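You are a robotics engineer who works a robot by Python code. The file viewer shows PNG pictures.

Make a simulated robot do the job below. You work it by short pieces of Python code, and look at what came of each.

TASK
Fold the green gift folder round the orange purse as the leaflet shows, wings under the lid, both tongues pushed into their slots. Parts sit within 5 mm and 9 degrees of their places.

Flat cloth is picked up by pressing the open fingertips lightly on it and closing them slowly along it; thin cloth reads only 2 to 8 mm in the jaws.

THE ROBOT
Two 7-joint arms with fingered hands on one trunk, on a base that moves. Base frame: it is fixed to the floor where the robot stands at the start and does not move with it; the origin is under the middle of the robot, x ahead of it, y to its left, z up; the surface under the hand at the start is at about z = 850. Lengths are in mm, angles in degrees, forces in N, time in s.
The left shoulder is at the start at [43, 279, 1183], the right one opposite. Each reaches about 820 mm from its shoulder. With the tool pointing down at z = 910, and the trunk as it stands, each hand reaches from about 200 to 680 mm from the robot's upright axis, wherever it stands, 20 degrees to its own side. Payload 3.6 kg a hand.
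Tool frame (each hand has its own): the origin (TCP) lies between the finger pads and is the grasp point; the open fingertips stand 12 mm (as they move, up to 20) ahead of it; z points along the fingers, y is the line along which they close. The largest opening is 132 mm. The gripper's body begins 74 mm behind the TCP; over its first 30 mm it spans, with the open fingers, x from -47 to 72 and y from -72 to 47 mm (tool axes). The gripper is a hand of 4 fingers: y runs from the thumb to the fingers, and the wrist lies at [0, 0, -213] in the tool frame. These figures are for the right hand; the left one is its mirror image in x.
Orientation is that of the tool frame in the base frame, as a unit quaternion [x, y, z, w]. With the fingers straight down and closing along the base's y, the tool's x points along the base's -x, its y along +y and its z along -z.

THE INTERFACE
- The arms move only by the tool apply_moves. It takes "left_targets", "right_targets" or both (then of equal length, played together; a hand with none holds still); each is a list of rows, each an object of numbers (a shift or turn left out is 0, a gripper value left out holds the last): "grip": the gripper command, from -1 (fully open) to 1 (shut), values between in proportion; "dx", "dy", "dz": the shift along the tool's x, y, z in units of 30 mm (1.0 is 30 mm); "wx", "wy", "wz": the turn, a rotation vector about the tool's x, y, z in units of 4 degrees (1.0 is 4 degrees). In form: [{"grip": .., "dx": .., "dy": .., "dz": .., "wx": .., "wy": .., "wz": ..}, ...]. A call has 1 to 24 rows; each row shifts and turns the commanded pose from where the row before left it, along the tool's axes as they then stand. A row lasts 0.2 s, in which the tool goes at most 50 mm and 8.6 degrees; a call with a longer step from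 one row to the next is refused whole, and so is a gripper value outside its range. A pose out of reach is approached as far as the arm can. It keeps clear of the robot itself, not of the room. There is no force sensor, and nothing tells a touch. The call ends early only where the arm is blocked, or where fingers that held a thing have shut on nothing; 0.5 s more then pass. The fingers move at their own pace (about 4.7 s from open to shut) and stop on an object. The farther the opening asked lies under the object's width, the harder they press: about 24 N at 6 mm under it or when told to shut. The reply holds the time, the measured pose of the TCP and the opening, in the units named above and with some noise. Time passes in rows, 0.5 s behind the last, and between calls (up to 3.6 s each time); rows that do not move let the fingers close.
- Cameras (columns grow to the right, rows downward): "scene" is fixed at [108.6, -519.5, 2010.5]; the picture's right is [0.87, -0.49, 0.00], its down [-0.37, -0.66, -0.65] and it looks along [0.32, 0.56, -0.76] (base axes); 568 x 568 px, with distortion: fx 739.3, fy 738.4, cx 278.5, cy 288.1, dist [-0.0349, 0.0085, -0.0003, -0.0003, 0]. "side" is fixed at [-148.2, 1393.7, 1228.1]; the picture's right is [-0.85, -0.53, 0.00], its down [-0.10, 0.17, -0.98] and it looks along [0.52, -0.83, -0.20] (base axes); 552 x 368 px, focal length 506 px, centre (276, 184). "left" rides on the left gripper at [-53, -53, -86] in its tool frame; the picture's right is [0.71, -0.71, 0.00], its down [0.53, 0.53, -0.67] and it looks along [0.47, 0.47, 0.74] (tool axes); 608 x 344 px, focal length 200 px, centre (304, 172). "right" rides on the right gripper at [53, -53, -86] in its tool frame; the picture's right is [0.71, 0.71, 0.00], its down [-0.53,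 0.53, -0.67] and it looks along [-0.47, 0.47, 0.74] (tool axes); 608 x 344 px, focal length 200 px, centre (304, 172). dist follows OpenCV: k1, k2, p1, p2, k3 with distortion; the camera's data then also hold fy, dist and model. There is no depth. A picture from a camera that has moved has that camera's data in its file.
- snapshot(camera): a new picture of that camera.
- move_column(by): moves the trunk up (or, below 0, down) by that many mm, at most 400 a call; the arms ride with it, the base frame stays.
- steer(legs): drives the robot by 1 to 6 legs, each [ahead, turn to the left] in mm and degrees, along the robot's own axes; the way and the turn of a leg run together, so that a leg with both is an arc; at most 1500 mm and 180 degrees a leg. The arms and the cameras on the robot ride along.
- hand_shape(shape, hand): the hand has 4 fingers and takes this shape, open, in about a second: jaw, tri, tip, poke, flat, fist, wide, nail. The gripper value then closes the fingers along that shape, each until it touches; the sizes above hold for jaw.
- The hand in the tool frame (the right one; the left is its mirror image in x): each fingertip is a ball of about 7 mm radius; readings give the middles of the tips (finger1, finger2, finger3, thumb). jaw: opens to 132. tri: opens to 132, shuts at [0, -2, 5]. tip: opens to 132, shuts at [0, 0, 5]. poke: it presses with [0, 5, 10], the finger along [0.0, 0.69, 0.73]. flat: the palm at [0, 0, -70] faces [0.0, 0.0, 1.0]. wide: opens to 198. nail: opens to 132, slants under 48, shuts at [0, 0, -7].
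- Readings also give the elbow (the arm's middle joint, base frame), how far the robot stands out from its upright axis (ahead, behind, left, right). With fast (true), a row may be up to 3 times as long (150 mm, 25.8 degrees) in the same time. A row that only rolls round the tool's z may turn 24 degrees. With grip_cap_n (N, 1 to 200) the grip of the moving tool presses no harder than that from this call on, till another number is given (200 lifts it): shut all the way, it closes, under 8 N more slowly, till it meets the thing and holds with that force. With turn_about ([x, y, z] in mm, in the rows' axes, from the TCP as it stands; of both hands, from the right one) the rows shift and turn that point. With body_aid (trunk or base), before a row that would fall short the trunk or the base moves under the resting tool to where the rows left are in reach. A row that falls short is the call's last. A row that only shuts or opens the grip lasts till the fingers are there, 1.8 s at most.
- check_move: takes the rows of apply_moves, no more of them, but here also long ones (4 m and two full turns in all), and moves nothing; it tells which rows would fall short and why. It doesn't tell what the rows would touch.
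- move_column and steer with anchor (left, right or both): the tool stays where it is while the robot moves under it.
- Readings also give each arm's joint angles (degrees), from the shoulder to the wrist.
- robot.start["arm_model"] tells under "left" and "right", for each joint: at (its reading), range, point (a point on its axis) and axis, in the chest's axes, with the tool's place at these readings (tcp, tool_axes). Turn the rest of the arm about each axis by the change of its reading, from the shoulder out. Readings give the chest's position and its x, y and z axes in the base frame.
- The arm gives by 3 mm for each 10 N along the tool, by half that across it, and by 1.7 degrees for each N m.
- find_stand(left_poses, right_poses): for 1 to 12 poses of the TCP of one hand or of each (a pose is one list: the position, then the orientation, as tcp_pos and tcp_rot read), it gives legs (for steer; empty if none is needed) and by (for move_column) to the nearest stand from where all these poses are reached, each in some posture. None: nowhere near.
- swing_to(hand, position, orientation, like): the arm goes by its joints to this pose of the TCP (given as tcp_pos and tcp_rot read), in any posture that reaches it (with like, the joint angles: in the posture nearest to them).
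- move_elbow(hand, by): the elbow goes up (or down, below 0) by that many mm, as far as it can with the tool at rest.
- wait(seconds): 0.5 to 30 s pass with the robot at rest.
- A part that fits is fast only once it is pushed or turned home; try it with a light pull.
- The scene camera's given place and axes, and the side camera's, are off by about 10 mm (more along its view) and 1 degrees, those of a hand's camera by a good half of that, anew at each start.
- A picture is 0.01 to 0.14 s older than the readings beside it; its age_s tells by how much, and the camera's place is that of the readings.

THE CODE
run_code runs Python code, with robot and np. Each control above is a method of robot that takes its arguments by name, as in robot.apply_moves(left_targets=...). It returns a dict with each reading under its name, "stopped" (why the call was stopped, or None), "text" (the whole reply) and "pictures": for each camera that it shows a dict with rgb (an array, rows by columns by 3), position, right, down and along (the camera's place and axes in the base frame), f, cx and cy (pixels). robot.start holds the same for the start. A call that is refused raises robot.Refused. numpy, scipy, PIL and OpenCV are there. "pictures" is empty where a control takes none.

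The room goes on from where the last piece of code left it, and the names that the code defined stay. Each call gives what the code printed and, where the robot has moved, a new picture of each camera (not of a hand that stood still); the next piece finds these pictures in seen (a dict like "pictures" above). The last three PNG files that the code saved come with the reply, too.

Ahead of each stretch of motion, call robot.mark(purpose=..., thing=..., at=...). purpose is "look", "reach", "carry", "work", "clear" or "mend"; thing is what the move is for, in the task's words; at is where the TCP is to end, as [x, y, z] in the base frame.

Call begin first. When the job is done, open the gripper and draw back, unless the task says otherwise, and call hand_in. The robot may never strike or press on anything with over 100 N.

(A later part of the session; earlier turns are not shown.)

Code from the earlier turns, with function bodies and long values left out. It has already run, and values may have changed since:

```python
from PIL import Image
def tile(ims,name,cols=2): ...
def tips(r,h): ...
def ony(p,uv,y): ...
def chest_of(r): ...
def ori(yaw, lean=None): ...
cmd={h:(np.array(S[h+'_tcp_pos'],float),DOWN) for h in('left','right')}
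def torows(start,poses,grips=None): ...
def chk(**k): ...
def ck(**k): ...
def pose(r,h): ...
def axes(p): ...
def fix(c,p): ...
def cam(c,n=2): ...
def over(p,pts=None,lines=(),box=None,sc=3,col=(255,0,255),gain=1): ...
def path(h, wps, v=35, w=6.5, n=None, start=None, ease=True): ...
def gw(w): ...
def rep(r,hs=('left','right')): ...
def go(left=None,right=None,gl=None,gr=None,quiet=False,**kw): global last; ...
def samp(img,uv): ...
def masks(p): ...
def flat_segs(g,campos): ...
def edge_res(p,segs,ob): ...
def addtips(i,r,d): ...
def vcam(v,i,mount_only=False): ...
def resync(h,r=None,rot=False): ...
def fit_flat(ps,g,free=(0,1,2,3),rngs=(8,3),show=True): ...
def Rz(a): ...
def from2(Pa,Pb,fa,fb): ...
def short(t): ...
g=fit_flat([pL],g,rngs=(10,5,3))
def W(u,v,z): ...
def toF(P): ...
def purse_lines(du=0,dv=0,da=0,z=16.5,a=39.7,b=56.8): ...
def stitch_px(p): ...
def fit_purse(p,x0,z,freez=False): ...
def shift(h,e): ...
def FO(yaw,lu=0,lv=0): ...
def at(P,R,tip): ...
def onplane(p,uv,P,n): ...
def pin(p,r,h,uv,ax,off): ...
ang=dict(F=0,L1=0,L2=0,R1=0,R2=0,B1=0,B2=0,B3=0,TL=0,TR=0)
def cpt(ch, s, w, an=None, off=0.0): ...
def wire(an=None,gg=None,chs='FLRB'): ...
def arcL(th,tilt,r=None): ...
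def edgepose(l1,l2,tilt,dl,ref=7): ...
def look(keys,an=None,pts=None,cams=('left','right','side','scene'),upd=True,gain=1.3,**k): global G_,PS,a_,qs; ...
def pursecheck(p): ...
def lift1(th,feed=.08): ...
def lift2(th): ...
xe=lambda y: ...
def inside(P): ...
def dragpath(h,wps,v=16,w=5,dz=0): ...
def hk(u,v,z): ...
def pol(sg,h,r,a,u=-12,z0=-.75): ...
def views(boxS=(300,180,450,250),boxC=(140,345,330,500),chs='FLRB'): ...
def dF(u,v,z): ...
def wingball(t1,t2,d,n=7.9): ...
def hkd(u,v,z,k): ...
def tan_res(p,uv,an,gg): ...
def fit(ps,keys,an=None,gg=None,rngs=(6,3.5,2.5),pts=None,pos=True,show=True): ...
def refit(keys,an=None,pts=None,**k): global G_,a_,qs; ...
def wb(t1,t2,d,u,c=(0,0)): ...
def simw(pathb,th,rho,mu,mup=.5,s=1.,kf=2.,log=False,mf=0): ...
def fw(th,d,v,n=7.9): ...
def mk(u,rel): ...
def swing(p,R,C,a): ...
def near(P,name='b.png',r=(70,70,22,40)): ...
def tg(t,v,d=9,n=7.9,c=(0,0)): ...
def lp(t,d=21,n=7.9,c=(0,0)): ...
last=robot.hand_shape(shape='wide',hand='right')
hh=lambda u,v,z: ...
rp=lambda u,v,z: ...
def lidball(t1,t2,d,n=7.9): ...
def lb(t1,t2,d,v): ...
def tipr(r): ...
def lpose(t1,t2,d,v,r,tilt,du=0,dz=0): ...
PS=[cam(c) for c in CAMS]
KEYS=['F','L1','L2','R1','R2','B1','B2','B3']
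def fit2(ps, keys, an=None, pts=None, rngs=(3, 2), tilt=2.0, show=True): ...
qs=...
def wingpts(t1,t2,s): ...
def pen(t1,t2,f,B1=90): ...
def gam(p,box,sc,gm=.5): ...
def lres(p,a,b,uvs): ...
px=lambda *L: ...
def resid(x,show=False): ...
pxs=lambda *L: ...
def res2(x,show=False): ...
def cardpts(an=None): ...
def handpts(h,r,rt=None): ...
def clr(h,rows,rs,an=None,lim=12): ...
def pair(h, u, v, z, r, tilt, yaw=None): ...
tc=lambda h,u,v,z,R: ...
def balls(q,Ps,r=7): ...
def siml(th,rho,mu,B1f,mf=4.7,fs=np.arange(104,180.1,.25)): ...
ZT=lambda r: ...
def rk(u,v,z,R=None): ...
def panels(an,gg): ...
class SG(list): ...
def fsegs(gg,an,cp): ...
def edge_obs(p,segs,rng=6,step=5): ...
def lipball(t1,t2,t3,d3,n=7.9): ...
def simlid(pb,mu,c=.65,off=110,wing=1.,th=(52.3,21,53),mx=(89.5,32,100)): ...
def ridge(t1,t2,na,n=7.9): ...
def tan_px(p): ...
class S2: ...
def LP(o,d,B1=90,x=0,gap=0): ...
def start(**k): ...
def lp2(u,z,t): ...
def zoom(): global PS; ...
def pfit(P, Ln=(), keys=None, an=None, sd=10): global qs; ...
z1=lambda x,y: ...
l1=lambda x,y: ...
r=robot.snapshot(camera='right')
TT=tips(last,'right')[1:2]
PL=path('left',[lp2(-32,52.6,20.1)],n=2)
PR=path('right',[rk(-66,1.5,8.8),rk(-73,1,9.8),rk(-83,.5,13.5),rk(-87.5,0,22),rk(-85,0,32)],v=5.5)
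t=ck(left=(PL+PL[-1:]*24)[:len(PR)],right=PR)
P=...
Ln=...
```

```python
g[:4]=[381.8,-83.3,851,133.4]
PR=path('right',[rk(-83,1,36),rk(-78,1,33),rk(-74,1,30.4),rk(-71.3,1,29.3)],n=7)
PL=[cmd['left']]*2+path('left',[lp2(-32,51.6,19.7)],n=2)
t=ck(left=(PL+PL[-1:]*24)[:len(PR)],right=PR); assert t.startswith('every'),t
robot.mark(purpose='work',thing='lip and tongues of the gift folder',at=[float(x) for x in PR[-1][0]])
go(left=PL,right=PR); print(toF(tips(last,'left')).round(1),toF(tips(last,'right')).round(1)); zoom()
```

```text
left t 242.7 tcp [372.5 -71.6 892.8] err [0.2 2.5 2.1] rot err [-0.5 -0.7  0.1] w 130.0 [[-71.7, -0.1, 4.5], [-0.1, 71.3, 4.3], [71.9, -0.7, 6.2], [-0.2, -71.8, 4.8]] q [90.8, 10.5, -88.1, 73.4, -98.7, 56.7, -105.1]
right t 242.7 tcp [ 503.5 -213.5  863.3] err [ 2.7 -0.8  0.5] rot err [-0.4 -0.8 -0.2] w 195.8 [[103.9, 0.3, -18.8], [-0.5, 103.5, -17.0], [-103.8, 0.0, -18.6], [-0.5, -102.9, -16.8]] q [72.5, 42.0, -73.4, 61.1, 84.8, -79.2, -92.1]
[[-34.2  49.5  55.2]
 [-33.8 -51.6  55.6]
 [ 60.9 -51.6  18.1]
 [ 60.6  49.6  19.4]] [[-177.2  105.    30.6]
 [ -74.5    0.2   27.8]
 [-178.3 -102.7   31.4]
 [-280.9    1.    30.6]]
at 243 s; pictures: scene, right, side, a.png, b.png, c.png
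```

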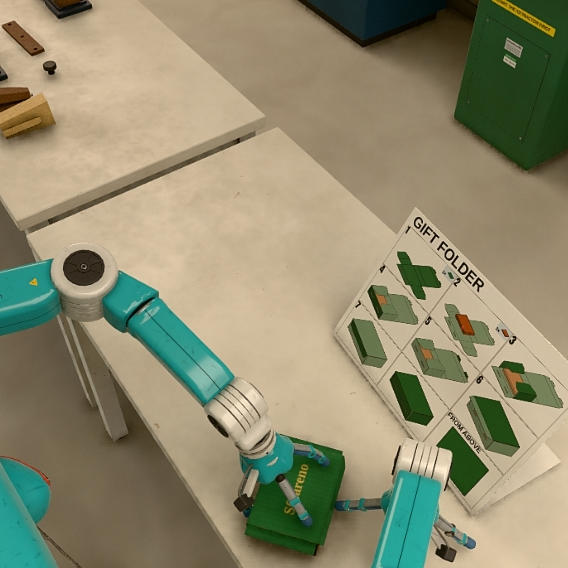

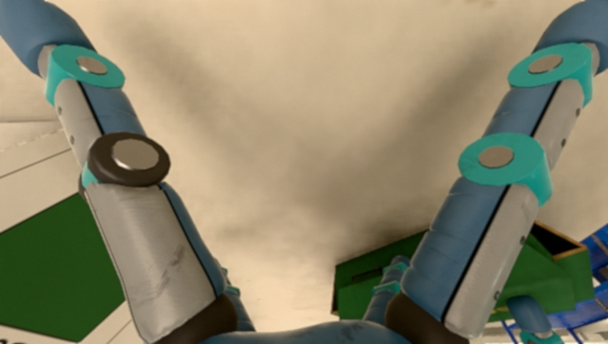

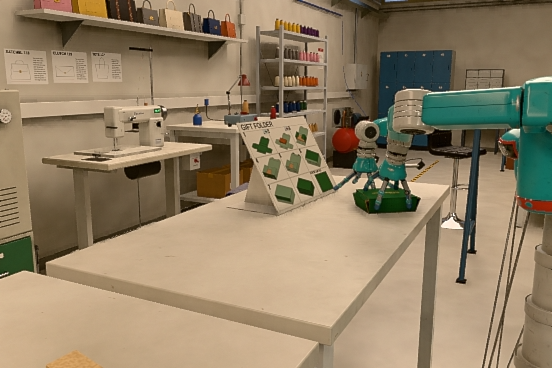

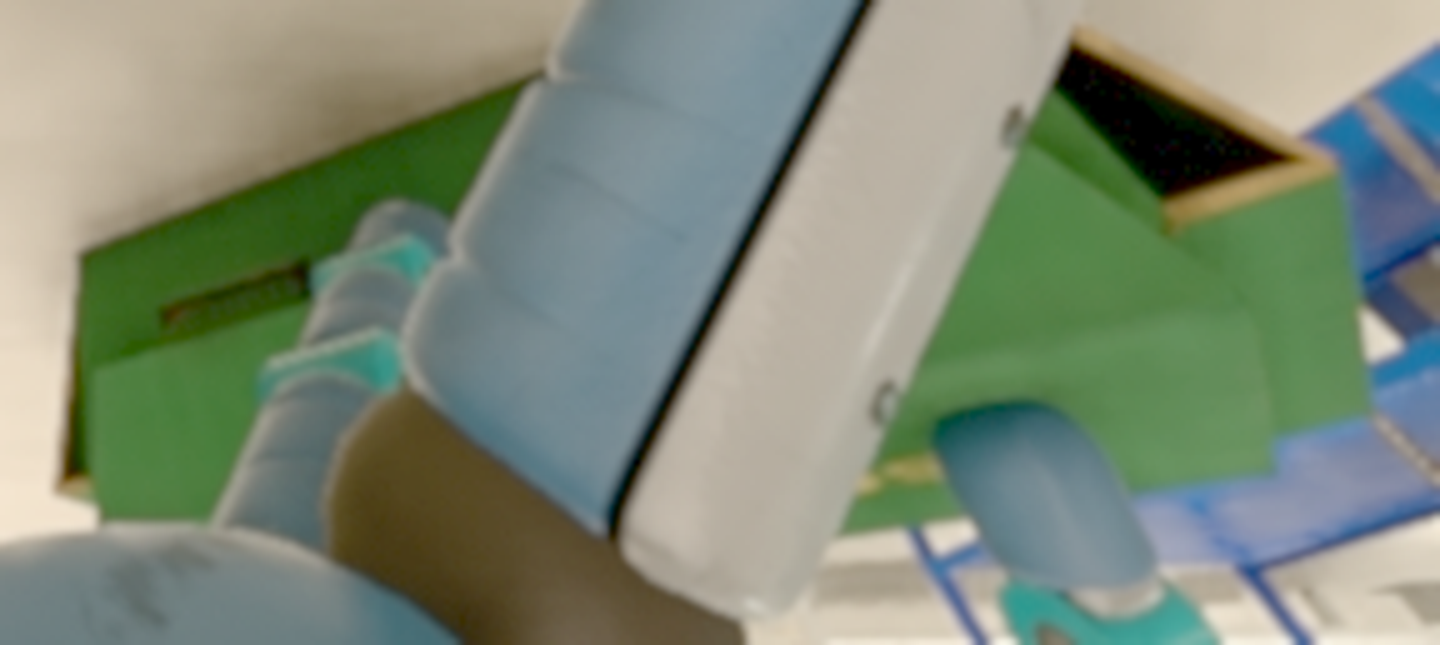

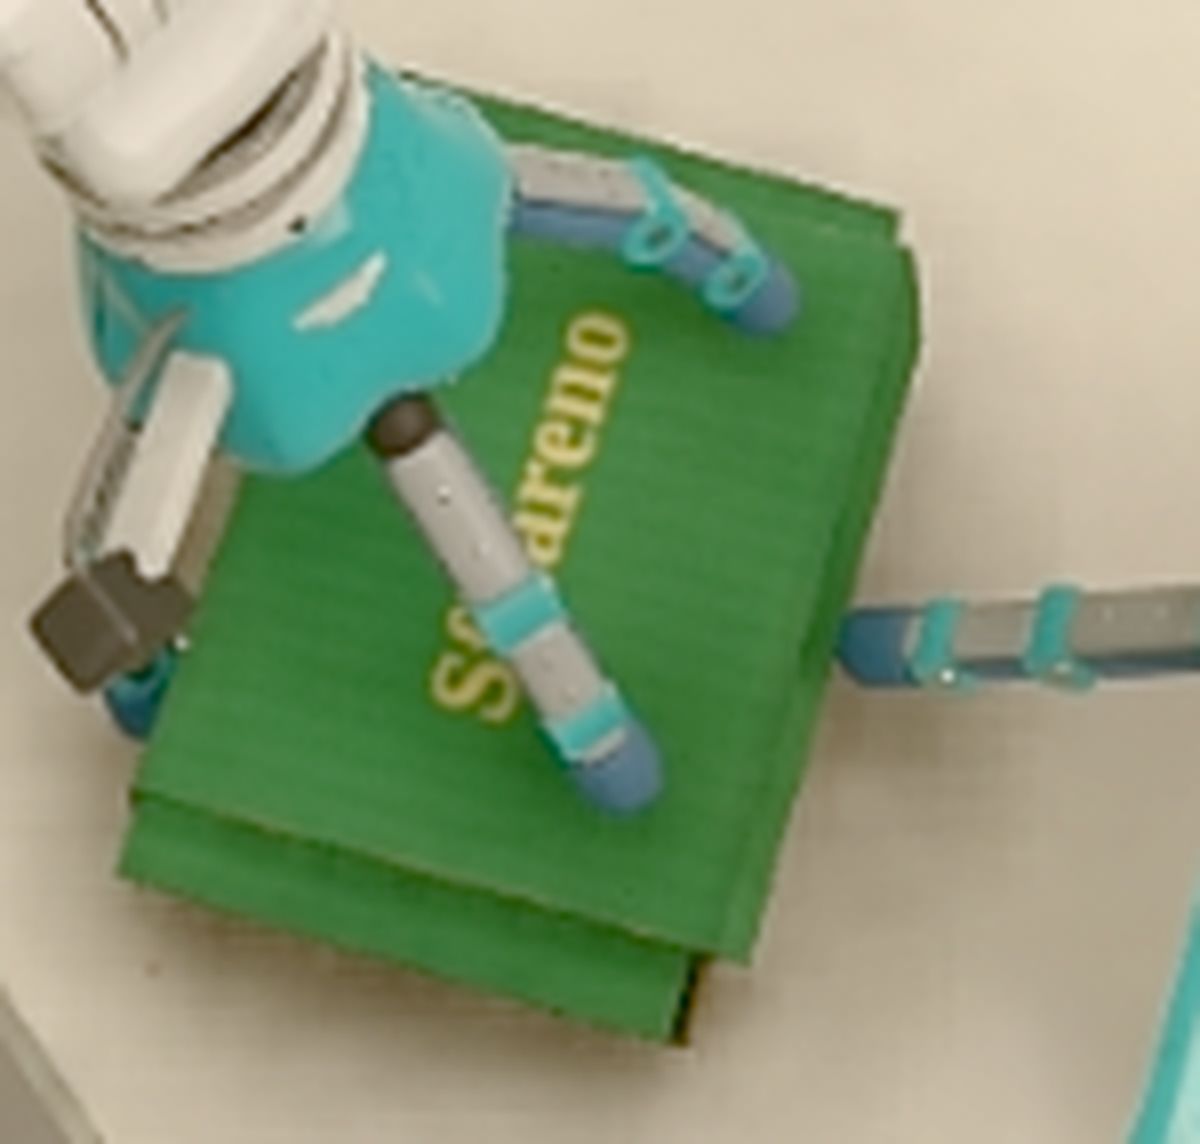

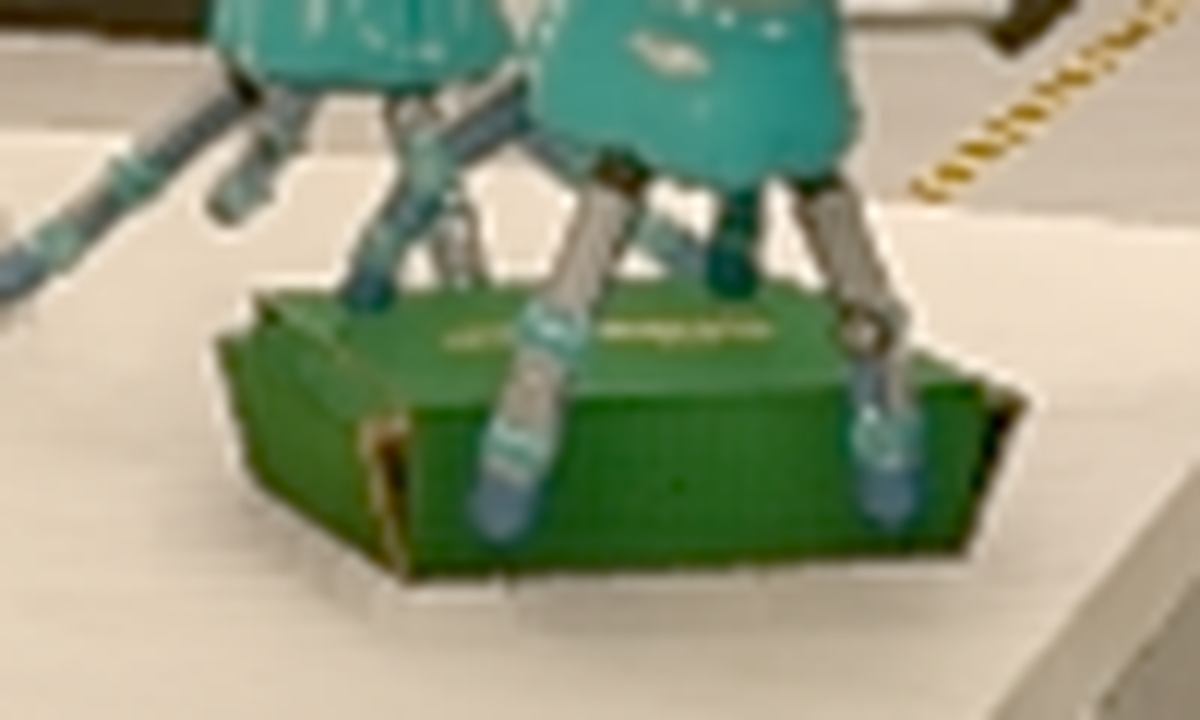

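```python
P=[(0,'F',56,-75.5,-.75,80,252),(0,'B',238.6,-67.8,0,93,368),(0,'B',213.9,75.6,-.75,1250,300),(0,'B',100.1,75.6,-.75,1277,472),(0,'L',117.7,-54.2,-.75,1337,162),(0,'R',117.7,-54.2,-.75,58,490),(0,'F',72.3,-56.5,-.75,163,310),
(3,'B',100,75.6,-.75,138,790),(3,'B',213.9,75.6,-.75,716,956),(3,'B',213.9,-75.6,-.75,913,250),(3,'B',238.6,67.8,0,750,965),(3,'B',238.6,-67.8,0,925,345),(3,'L',117.7,54.2,-.75,116,878),(3,'L',117.7,-54.2,-.75,664,1044),(3,'R',117.7,-54.2,-.75,903,213),(3,'F',56,75.5,-.75,686,1045),
(2,'B',56,-75.6,-.75,408,581),(2,'B',56,75.6,-.75,968,555),(2,'B',100,-75.6,-.75,416,407),(2,'R',117.7,-54.2,-.75,214,335),(2,'L',117.7,54.2,-.75,1033,398),(2,'B',213.9,-75.6,-.75,257,293)]
Ln=[(0,'F',(56,-75),(56,0),-.75,[(530,75)]),(0,'F',(60,75.5),(99,75.5),-.75,[(1058,88),(1162,196)]),(0,'L',(76,-54.2),(117,-54.2),0,[(1085,42),(1280,137)]),(0,'B',(214,75.6),(238.6,67.8),-.75,[(1035,145)]),(0,'B',(238.6,-60),(238.6,0),0,[(300,302)])]
pfit(P,Ln,keys=KEYS,an=dict(F=88,B3=72),sd=5)
p8=cam('right',12); over(gam(p8,0,0,.45),box=(330,255,400,305),sc=18,gain=1.3).save('b.png')
```

```text
pfit [381.1 -84.5 851.5 133.6] {'F': '85.5+-3.6', 'L1': '69.5+-0.4', 'L2': '108.6+-5.0', 'R1': '73.3+-1.0', 'R2': '103.0+-5.0', 'B1': '91.7+-0.9', 'B2': '85.2+-1.0', 'B3': '77.9+-2.2'} open 3.1 cam [1.1, 0.7, -0.9, 0.0, 0.0, 0.0, 0.1, 0.1, 0.1, -1.5, -0.9, -0.2] 
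 [[-0.3, 0.2], [0.5, -0.1], [0.2, -0.2], [0.1, -0.3], [0.1, -0.1], [-0.0, 0.1], [-0.5, -0.8], [-0.7, 0.1], [-0.3, -0.3], [0.1, -0.1], [0.3, 1.0], [0.2, 0.2], [-0.3, -0.3], [0.0, 0.2], [-0.1, 0.0], [0.5, 0.3], [0.1, 0.2], [0.4, -0.0], [-0.2, 0.2], [-0.1, -0.1], [0.0, 0.0], [-0.4, -0.3], [-0.4], [-1.2, -1.2], [0.8, -0.4], [-0.5], [-0.2]]
L [[-33.6, 48.3, 54.7], [-33.6, -52.9, 55.1], [61.1, -53.2, 17.6], [61.1, 48.1, 18.9]] R [-74.1  -0.9  27.2] tongue tip [-54.9  40.   22.2] wall top [-59.3  40.   42.2]
at 243 s; pictures: a.png, b.png
```

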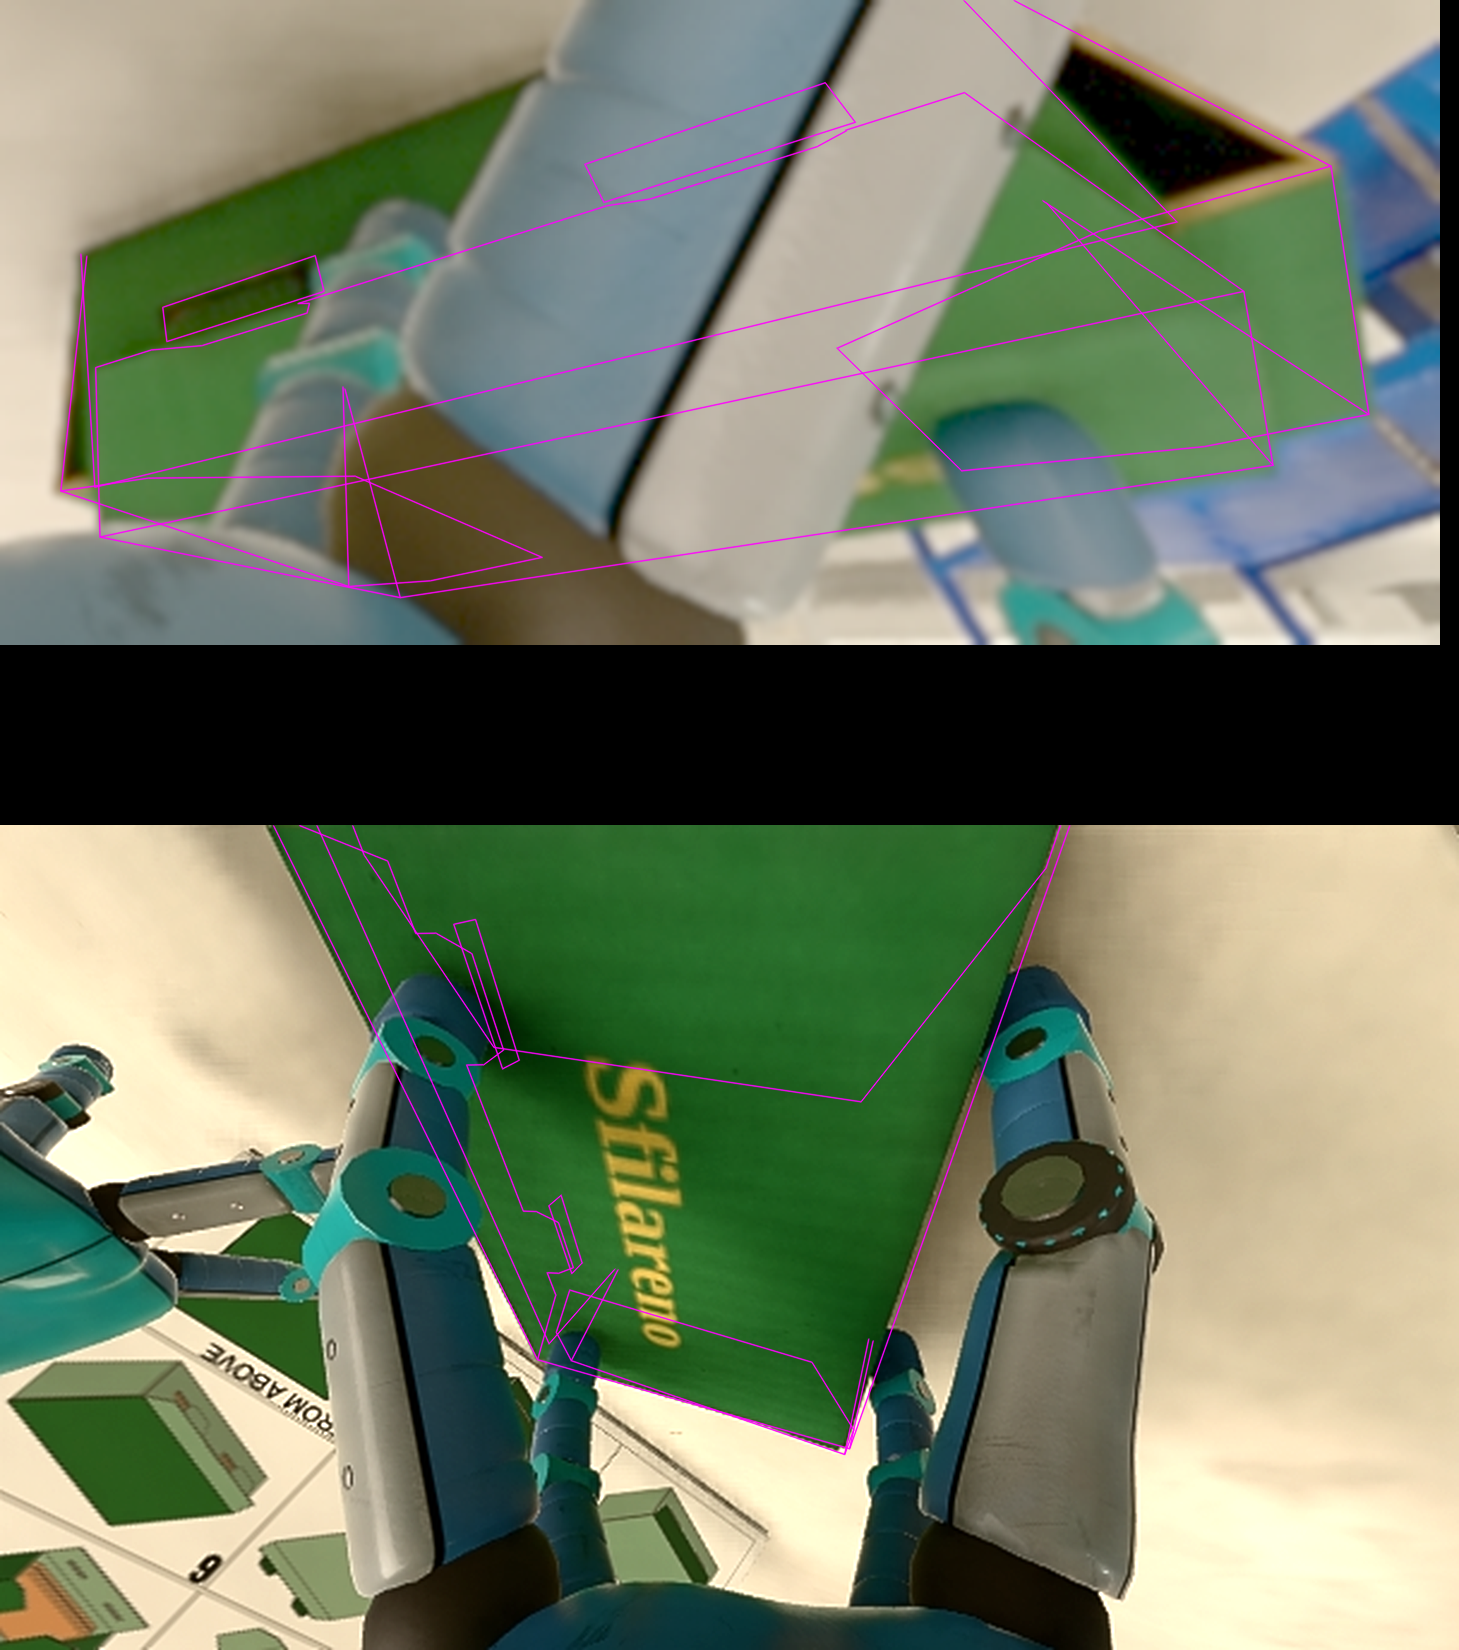

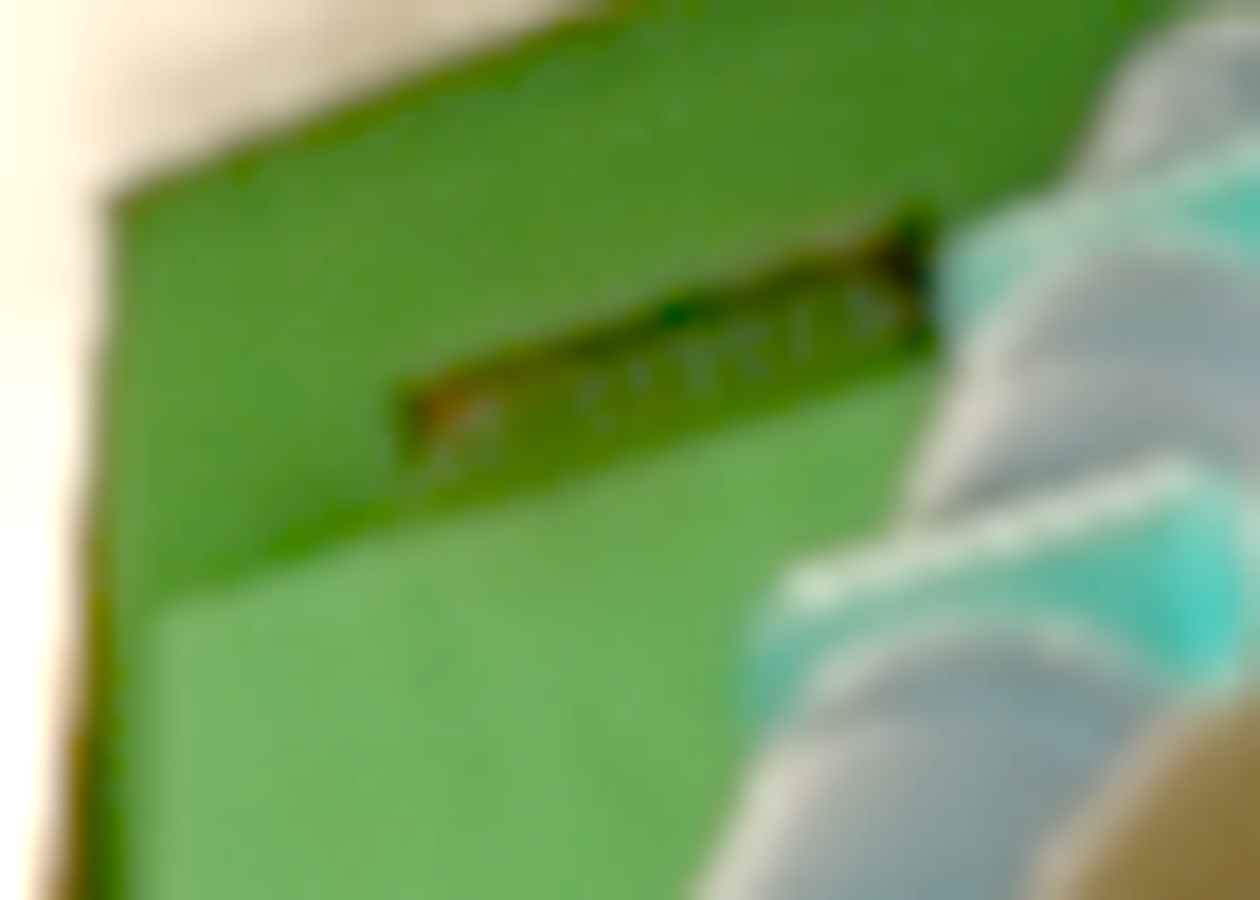

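```python
zz=lambda x,y:((330+x/18-320)*5,(255+y/18-215)*5)
P2=[p for p in P if not(p[0]==0 and p[2] in(56,72.3,238.6))]+[(0,'F',56,-75.5,-.75,*zz(112,200)),(0,'B',238.6,-67.8,0,*zz(155,612)),(0,'F',72.3,-56.5,-.75,*zz(403,385)),(0,'F',72.3,-23.5,-.75,*zz(925,210))]
L2=Ln[:-1]+[(0,'B',(238.6,-60),(238.6,0),0,[zz(900,372)]),(0,'B',(250.3,-51),(250.3,-29),-.75,[zz(520,385),zz(850,280)])]
pfit(P2,L2,keys=KEYS+['TR'],an=dict(F=88,B3=72,TR=80),sd=8)
for T in(50,60,70,80,90): print(T,cpt('B',250.3,-40,{**ang,'TR':T}).round(1))
print(cpt('B',239,0).round(1),cpt('B',213.9,0).round(1),cpt('F',72.3,0).round(1),cpt('F',78.6,0).round(1))
over(gam({**qs[0],'rgb':p8['rgb']},0,0,.45),lines=wire(chs='FB'),box=(330,255,400,305),sc=18,gain=1.3).save('b.png')
```

```text
pfit [381.1 -84.4 851.5 133.6] {'F': '83.0+-3.3', 'L1': '69.4+-0.4', 'L2': '108.6+-8.0', 'R1': '73.4+-1.0', 'R2': '103.0+-8.0', 'B1': '91.9+-0.9', 'B2': '84.9+-1.0', 'B3': '78.1+-2.1', 'TR': '65.7+-3.1'} open 3.1 cam [1.0, 0.8, -1.0, -0.0, -0.0, -0.0, 0.1, 0.1, 0.1, -1.4, -0.9, -0.2] 
 [[0.1, -0.0], [0.2, -0.2], [0.1, -0.0], [-0.0, 0.3], [-0.6, 0.1], [-0.2, -0.3], [0.1, -0.2], [0.3, 1.0], [0.2, 0.2], [-0.4, -0.2], [-0.0, 0.2], [-0.3, -0.0], [0.5, 0.3], [0.1, 0.2], [0.4, -0.0], [-0.2, 0.2], [-0.1, -0.1], [0.0, 0.0], [-0.4, -0.3], [-0.6, -0.4], [0.4, -0.3], [-0.8, -0.4], [0.6, -1.1], [-0.5], [-1.2, -1.0], [0.7, -0.5], [-0.3], [-0.0], [-0.2, 0.0]]
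L [[-33.6, 48.3, 54.6], [-33.7, -52.8, 55.1], [61.0, -53.2, 17.6], [61.1, 48.1, 18.9]] R [-74.1  -0.8  27.2] tongue tip [-55.   40.   22.2] wall top [-61.2  40.   42. ]
50 [-59.4 -40.   16.1]
60 [-57.9 -40.   17.3]
70 [-56.6 -40.   18.8]
80 [-55.6 -40.   20.6]
90 [-54.9 -40.   22.4]
[-65.8   0.   25.3] [-59.3   0.   49.6] [-57.9   0.   15.5] [-58.7   0.   21.8]
at 243 s; pictures: a.png, b.png
```

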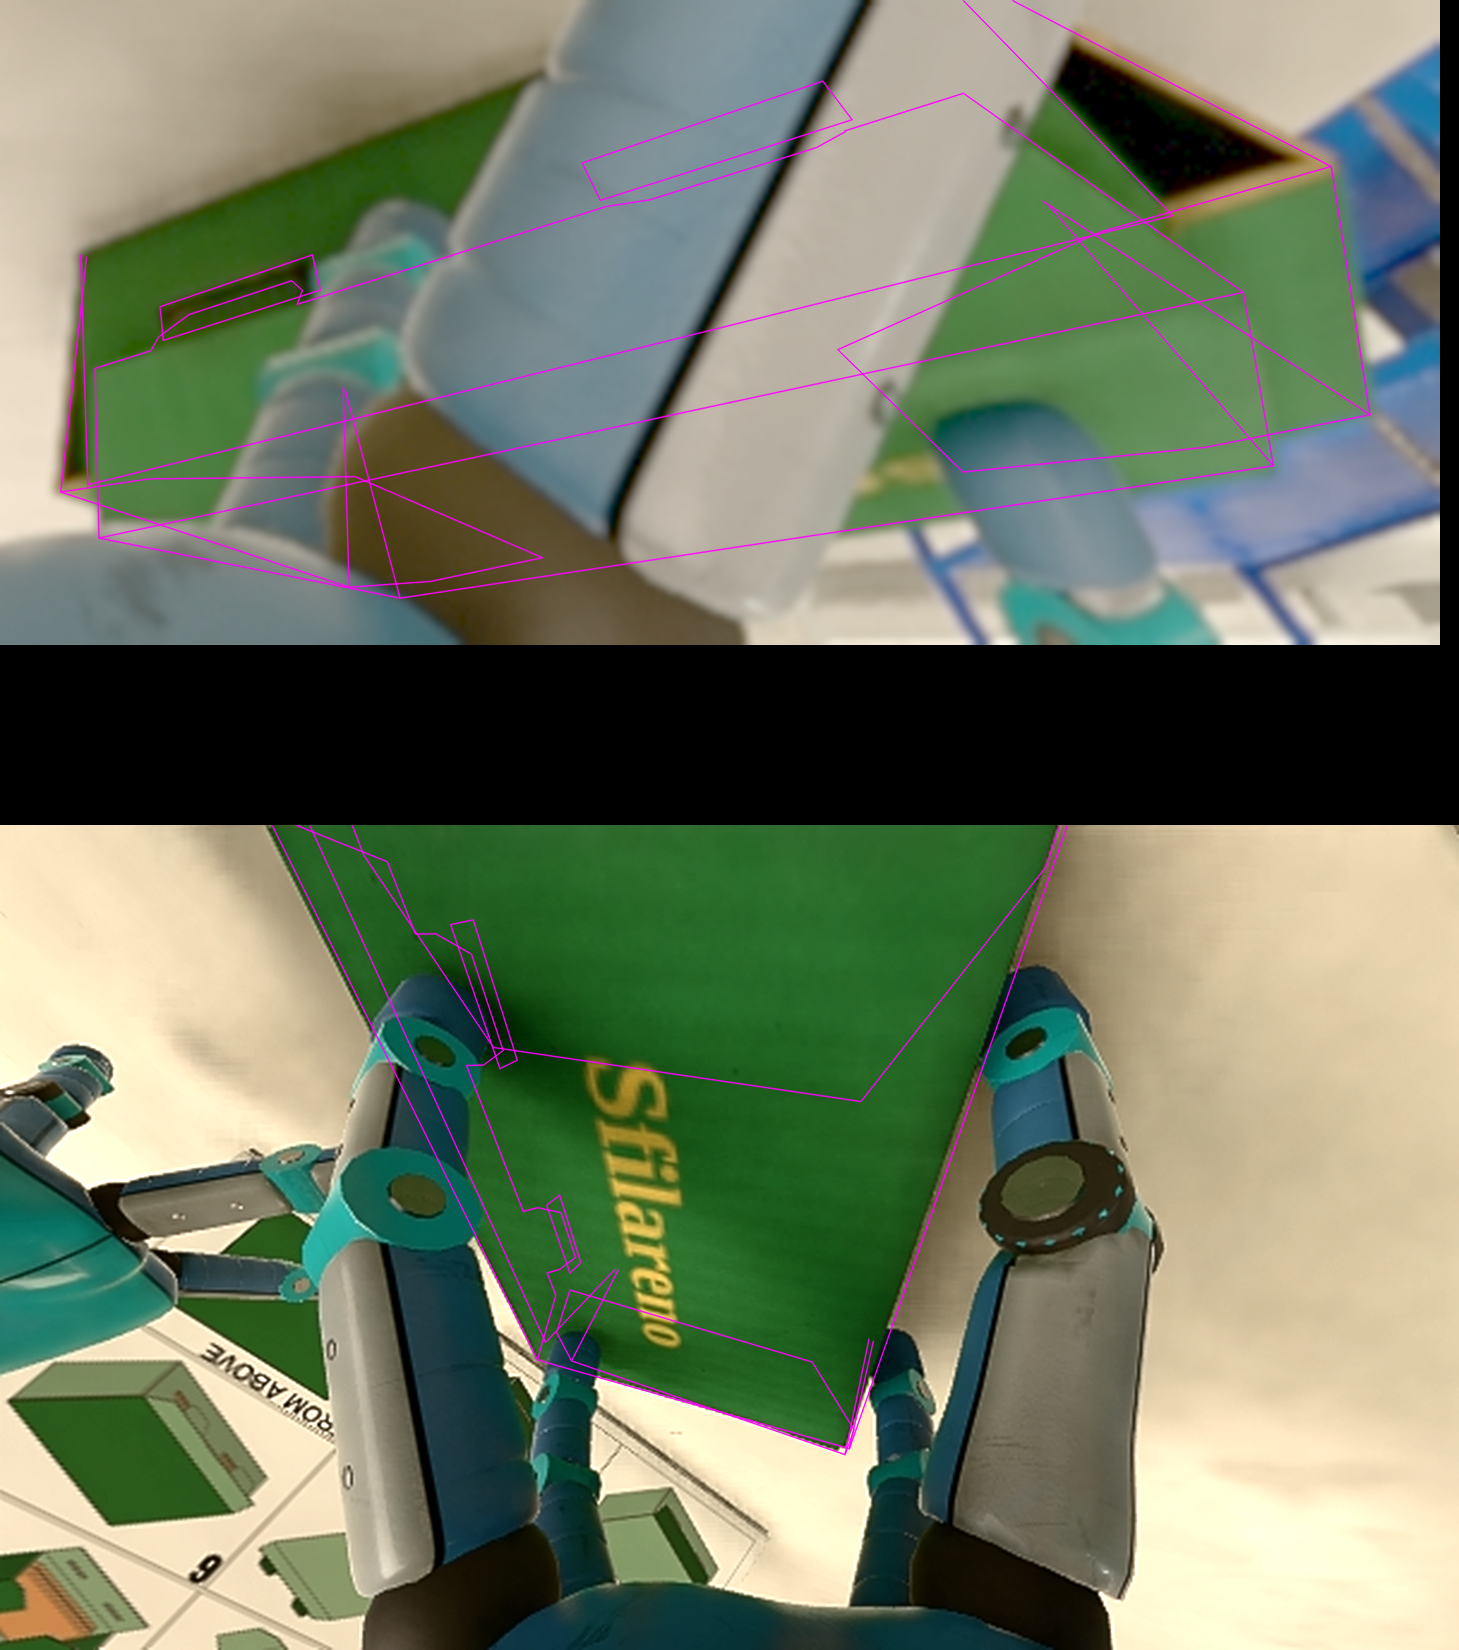

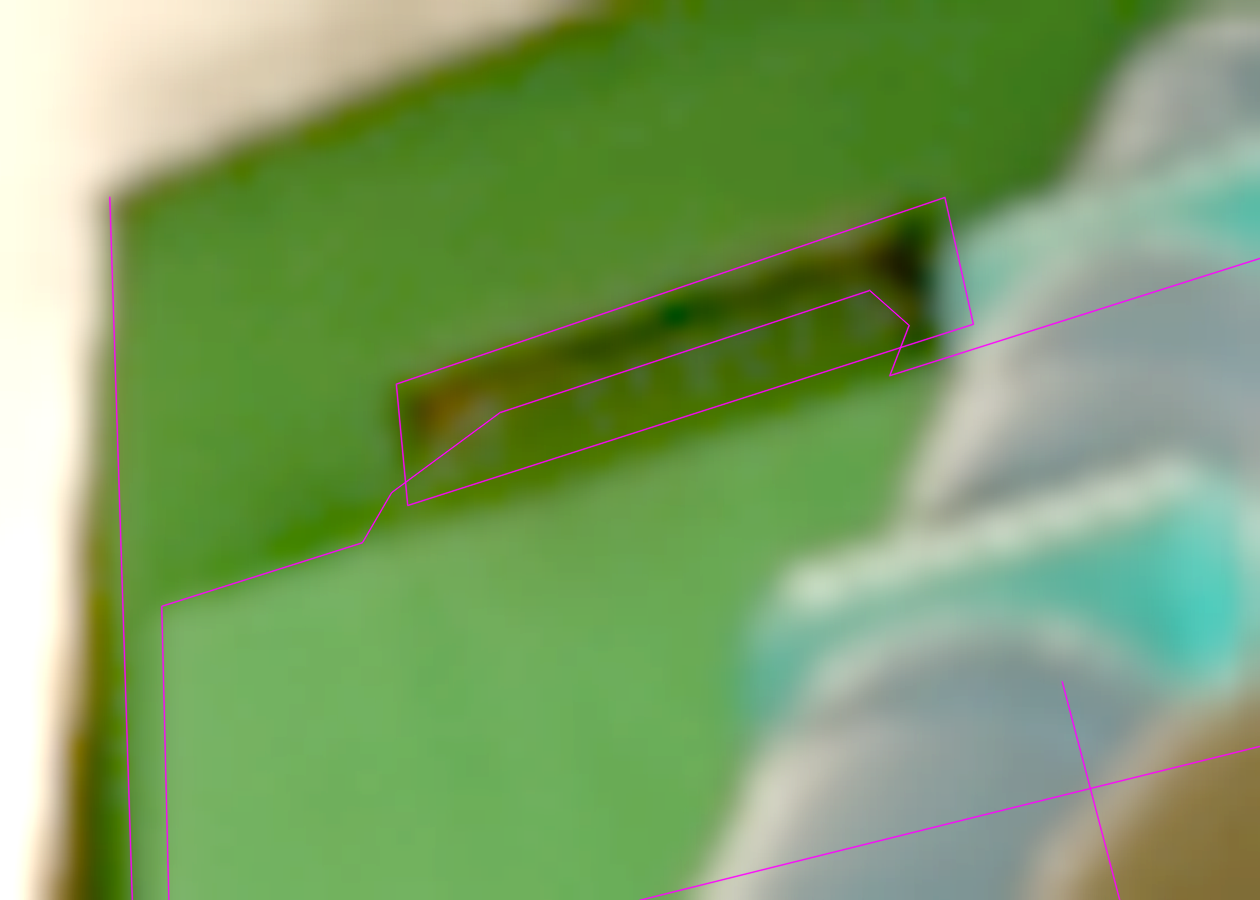

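```python
g[:4]=[381.8,-83.3,851,133.4]
PR=path('right',[rk(-72.5,1,27.6)],n=4)
PL=path('left',[lp2(-32.6,48.2,17.9)],n=4)
t=ck(left=PL,right=PR); assert t.startswith('every'),t
robot.mark(purpose='work',thing='lid and tongues of the gift folder',at=[float(x) for x in PL[-1][0]])
go(left=PL,right=PR); print(toF(tips(last,'left')).round(1),toF(tips(last,'right')).round(1)); zoom()
def slotzoom():
    global p8
    p8=cam('right',12); tile([Image.open('a.png'),over(gam(p8,0,0,.45),box=(325,255,405,305),sc=18,gain=1.3)],'a.png',1)
slotzoom()
```

```text
left t 244.3 tcp [371.2 -72.3 891.3] err [-1.3  1.9  2.5] rot err [-0.4 -0.4 -0. ] w 128.5 [[-71.5, 0.0, 4.9], [0.0, 71.4, 5.9], [70.5, 0.6, 5.1], [0.0, -71.1, 5.2]] q [90.9, 9.1, -87.9, 70.6, -96.5, 58.5, -107.4]
right t 244.3 tcp [ 503.1 -212.7  863.6] err [1.5 0.9 2.5] rot err [ 0.2 -0.3 -0.1] w 196.1 [[103.9, 0.3, -18.8], [-0.1, 104.9, -19.2], [-103.8, 0.0, -18.6], [-0.5, -102.9, -16.8]] q [72.5, 42.0, -73.1, 60.9, 85.4, -79.3, -92.6]
[[-34.2  50.7  51.6]
 [-34.5 -50.3  50.7]
 [ 60.5 -50.2  19.9]
 [ 61.4  50.4  19.5]] [[-176.9  104.8   30.7]
 [ -72.5    0.7   31.8]
 [-177.5 -102.9   31.9]
 [-280.3    0.5   29.4]]
at 245 s; pictures: scene, side, b.png, c.png, a.png
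```

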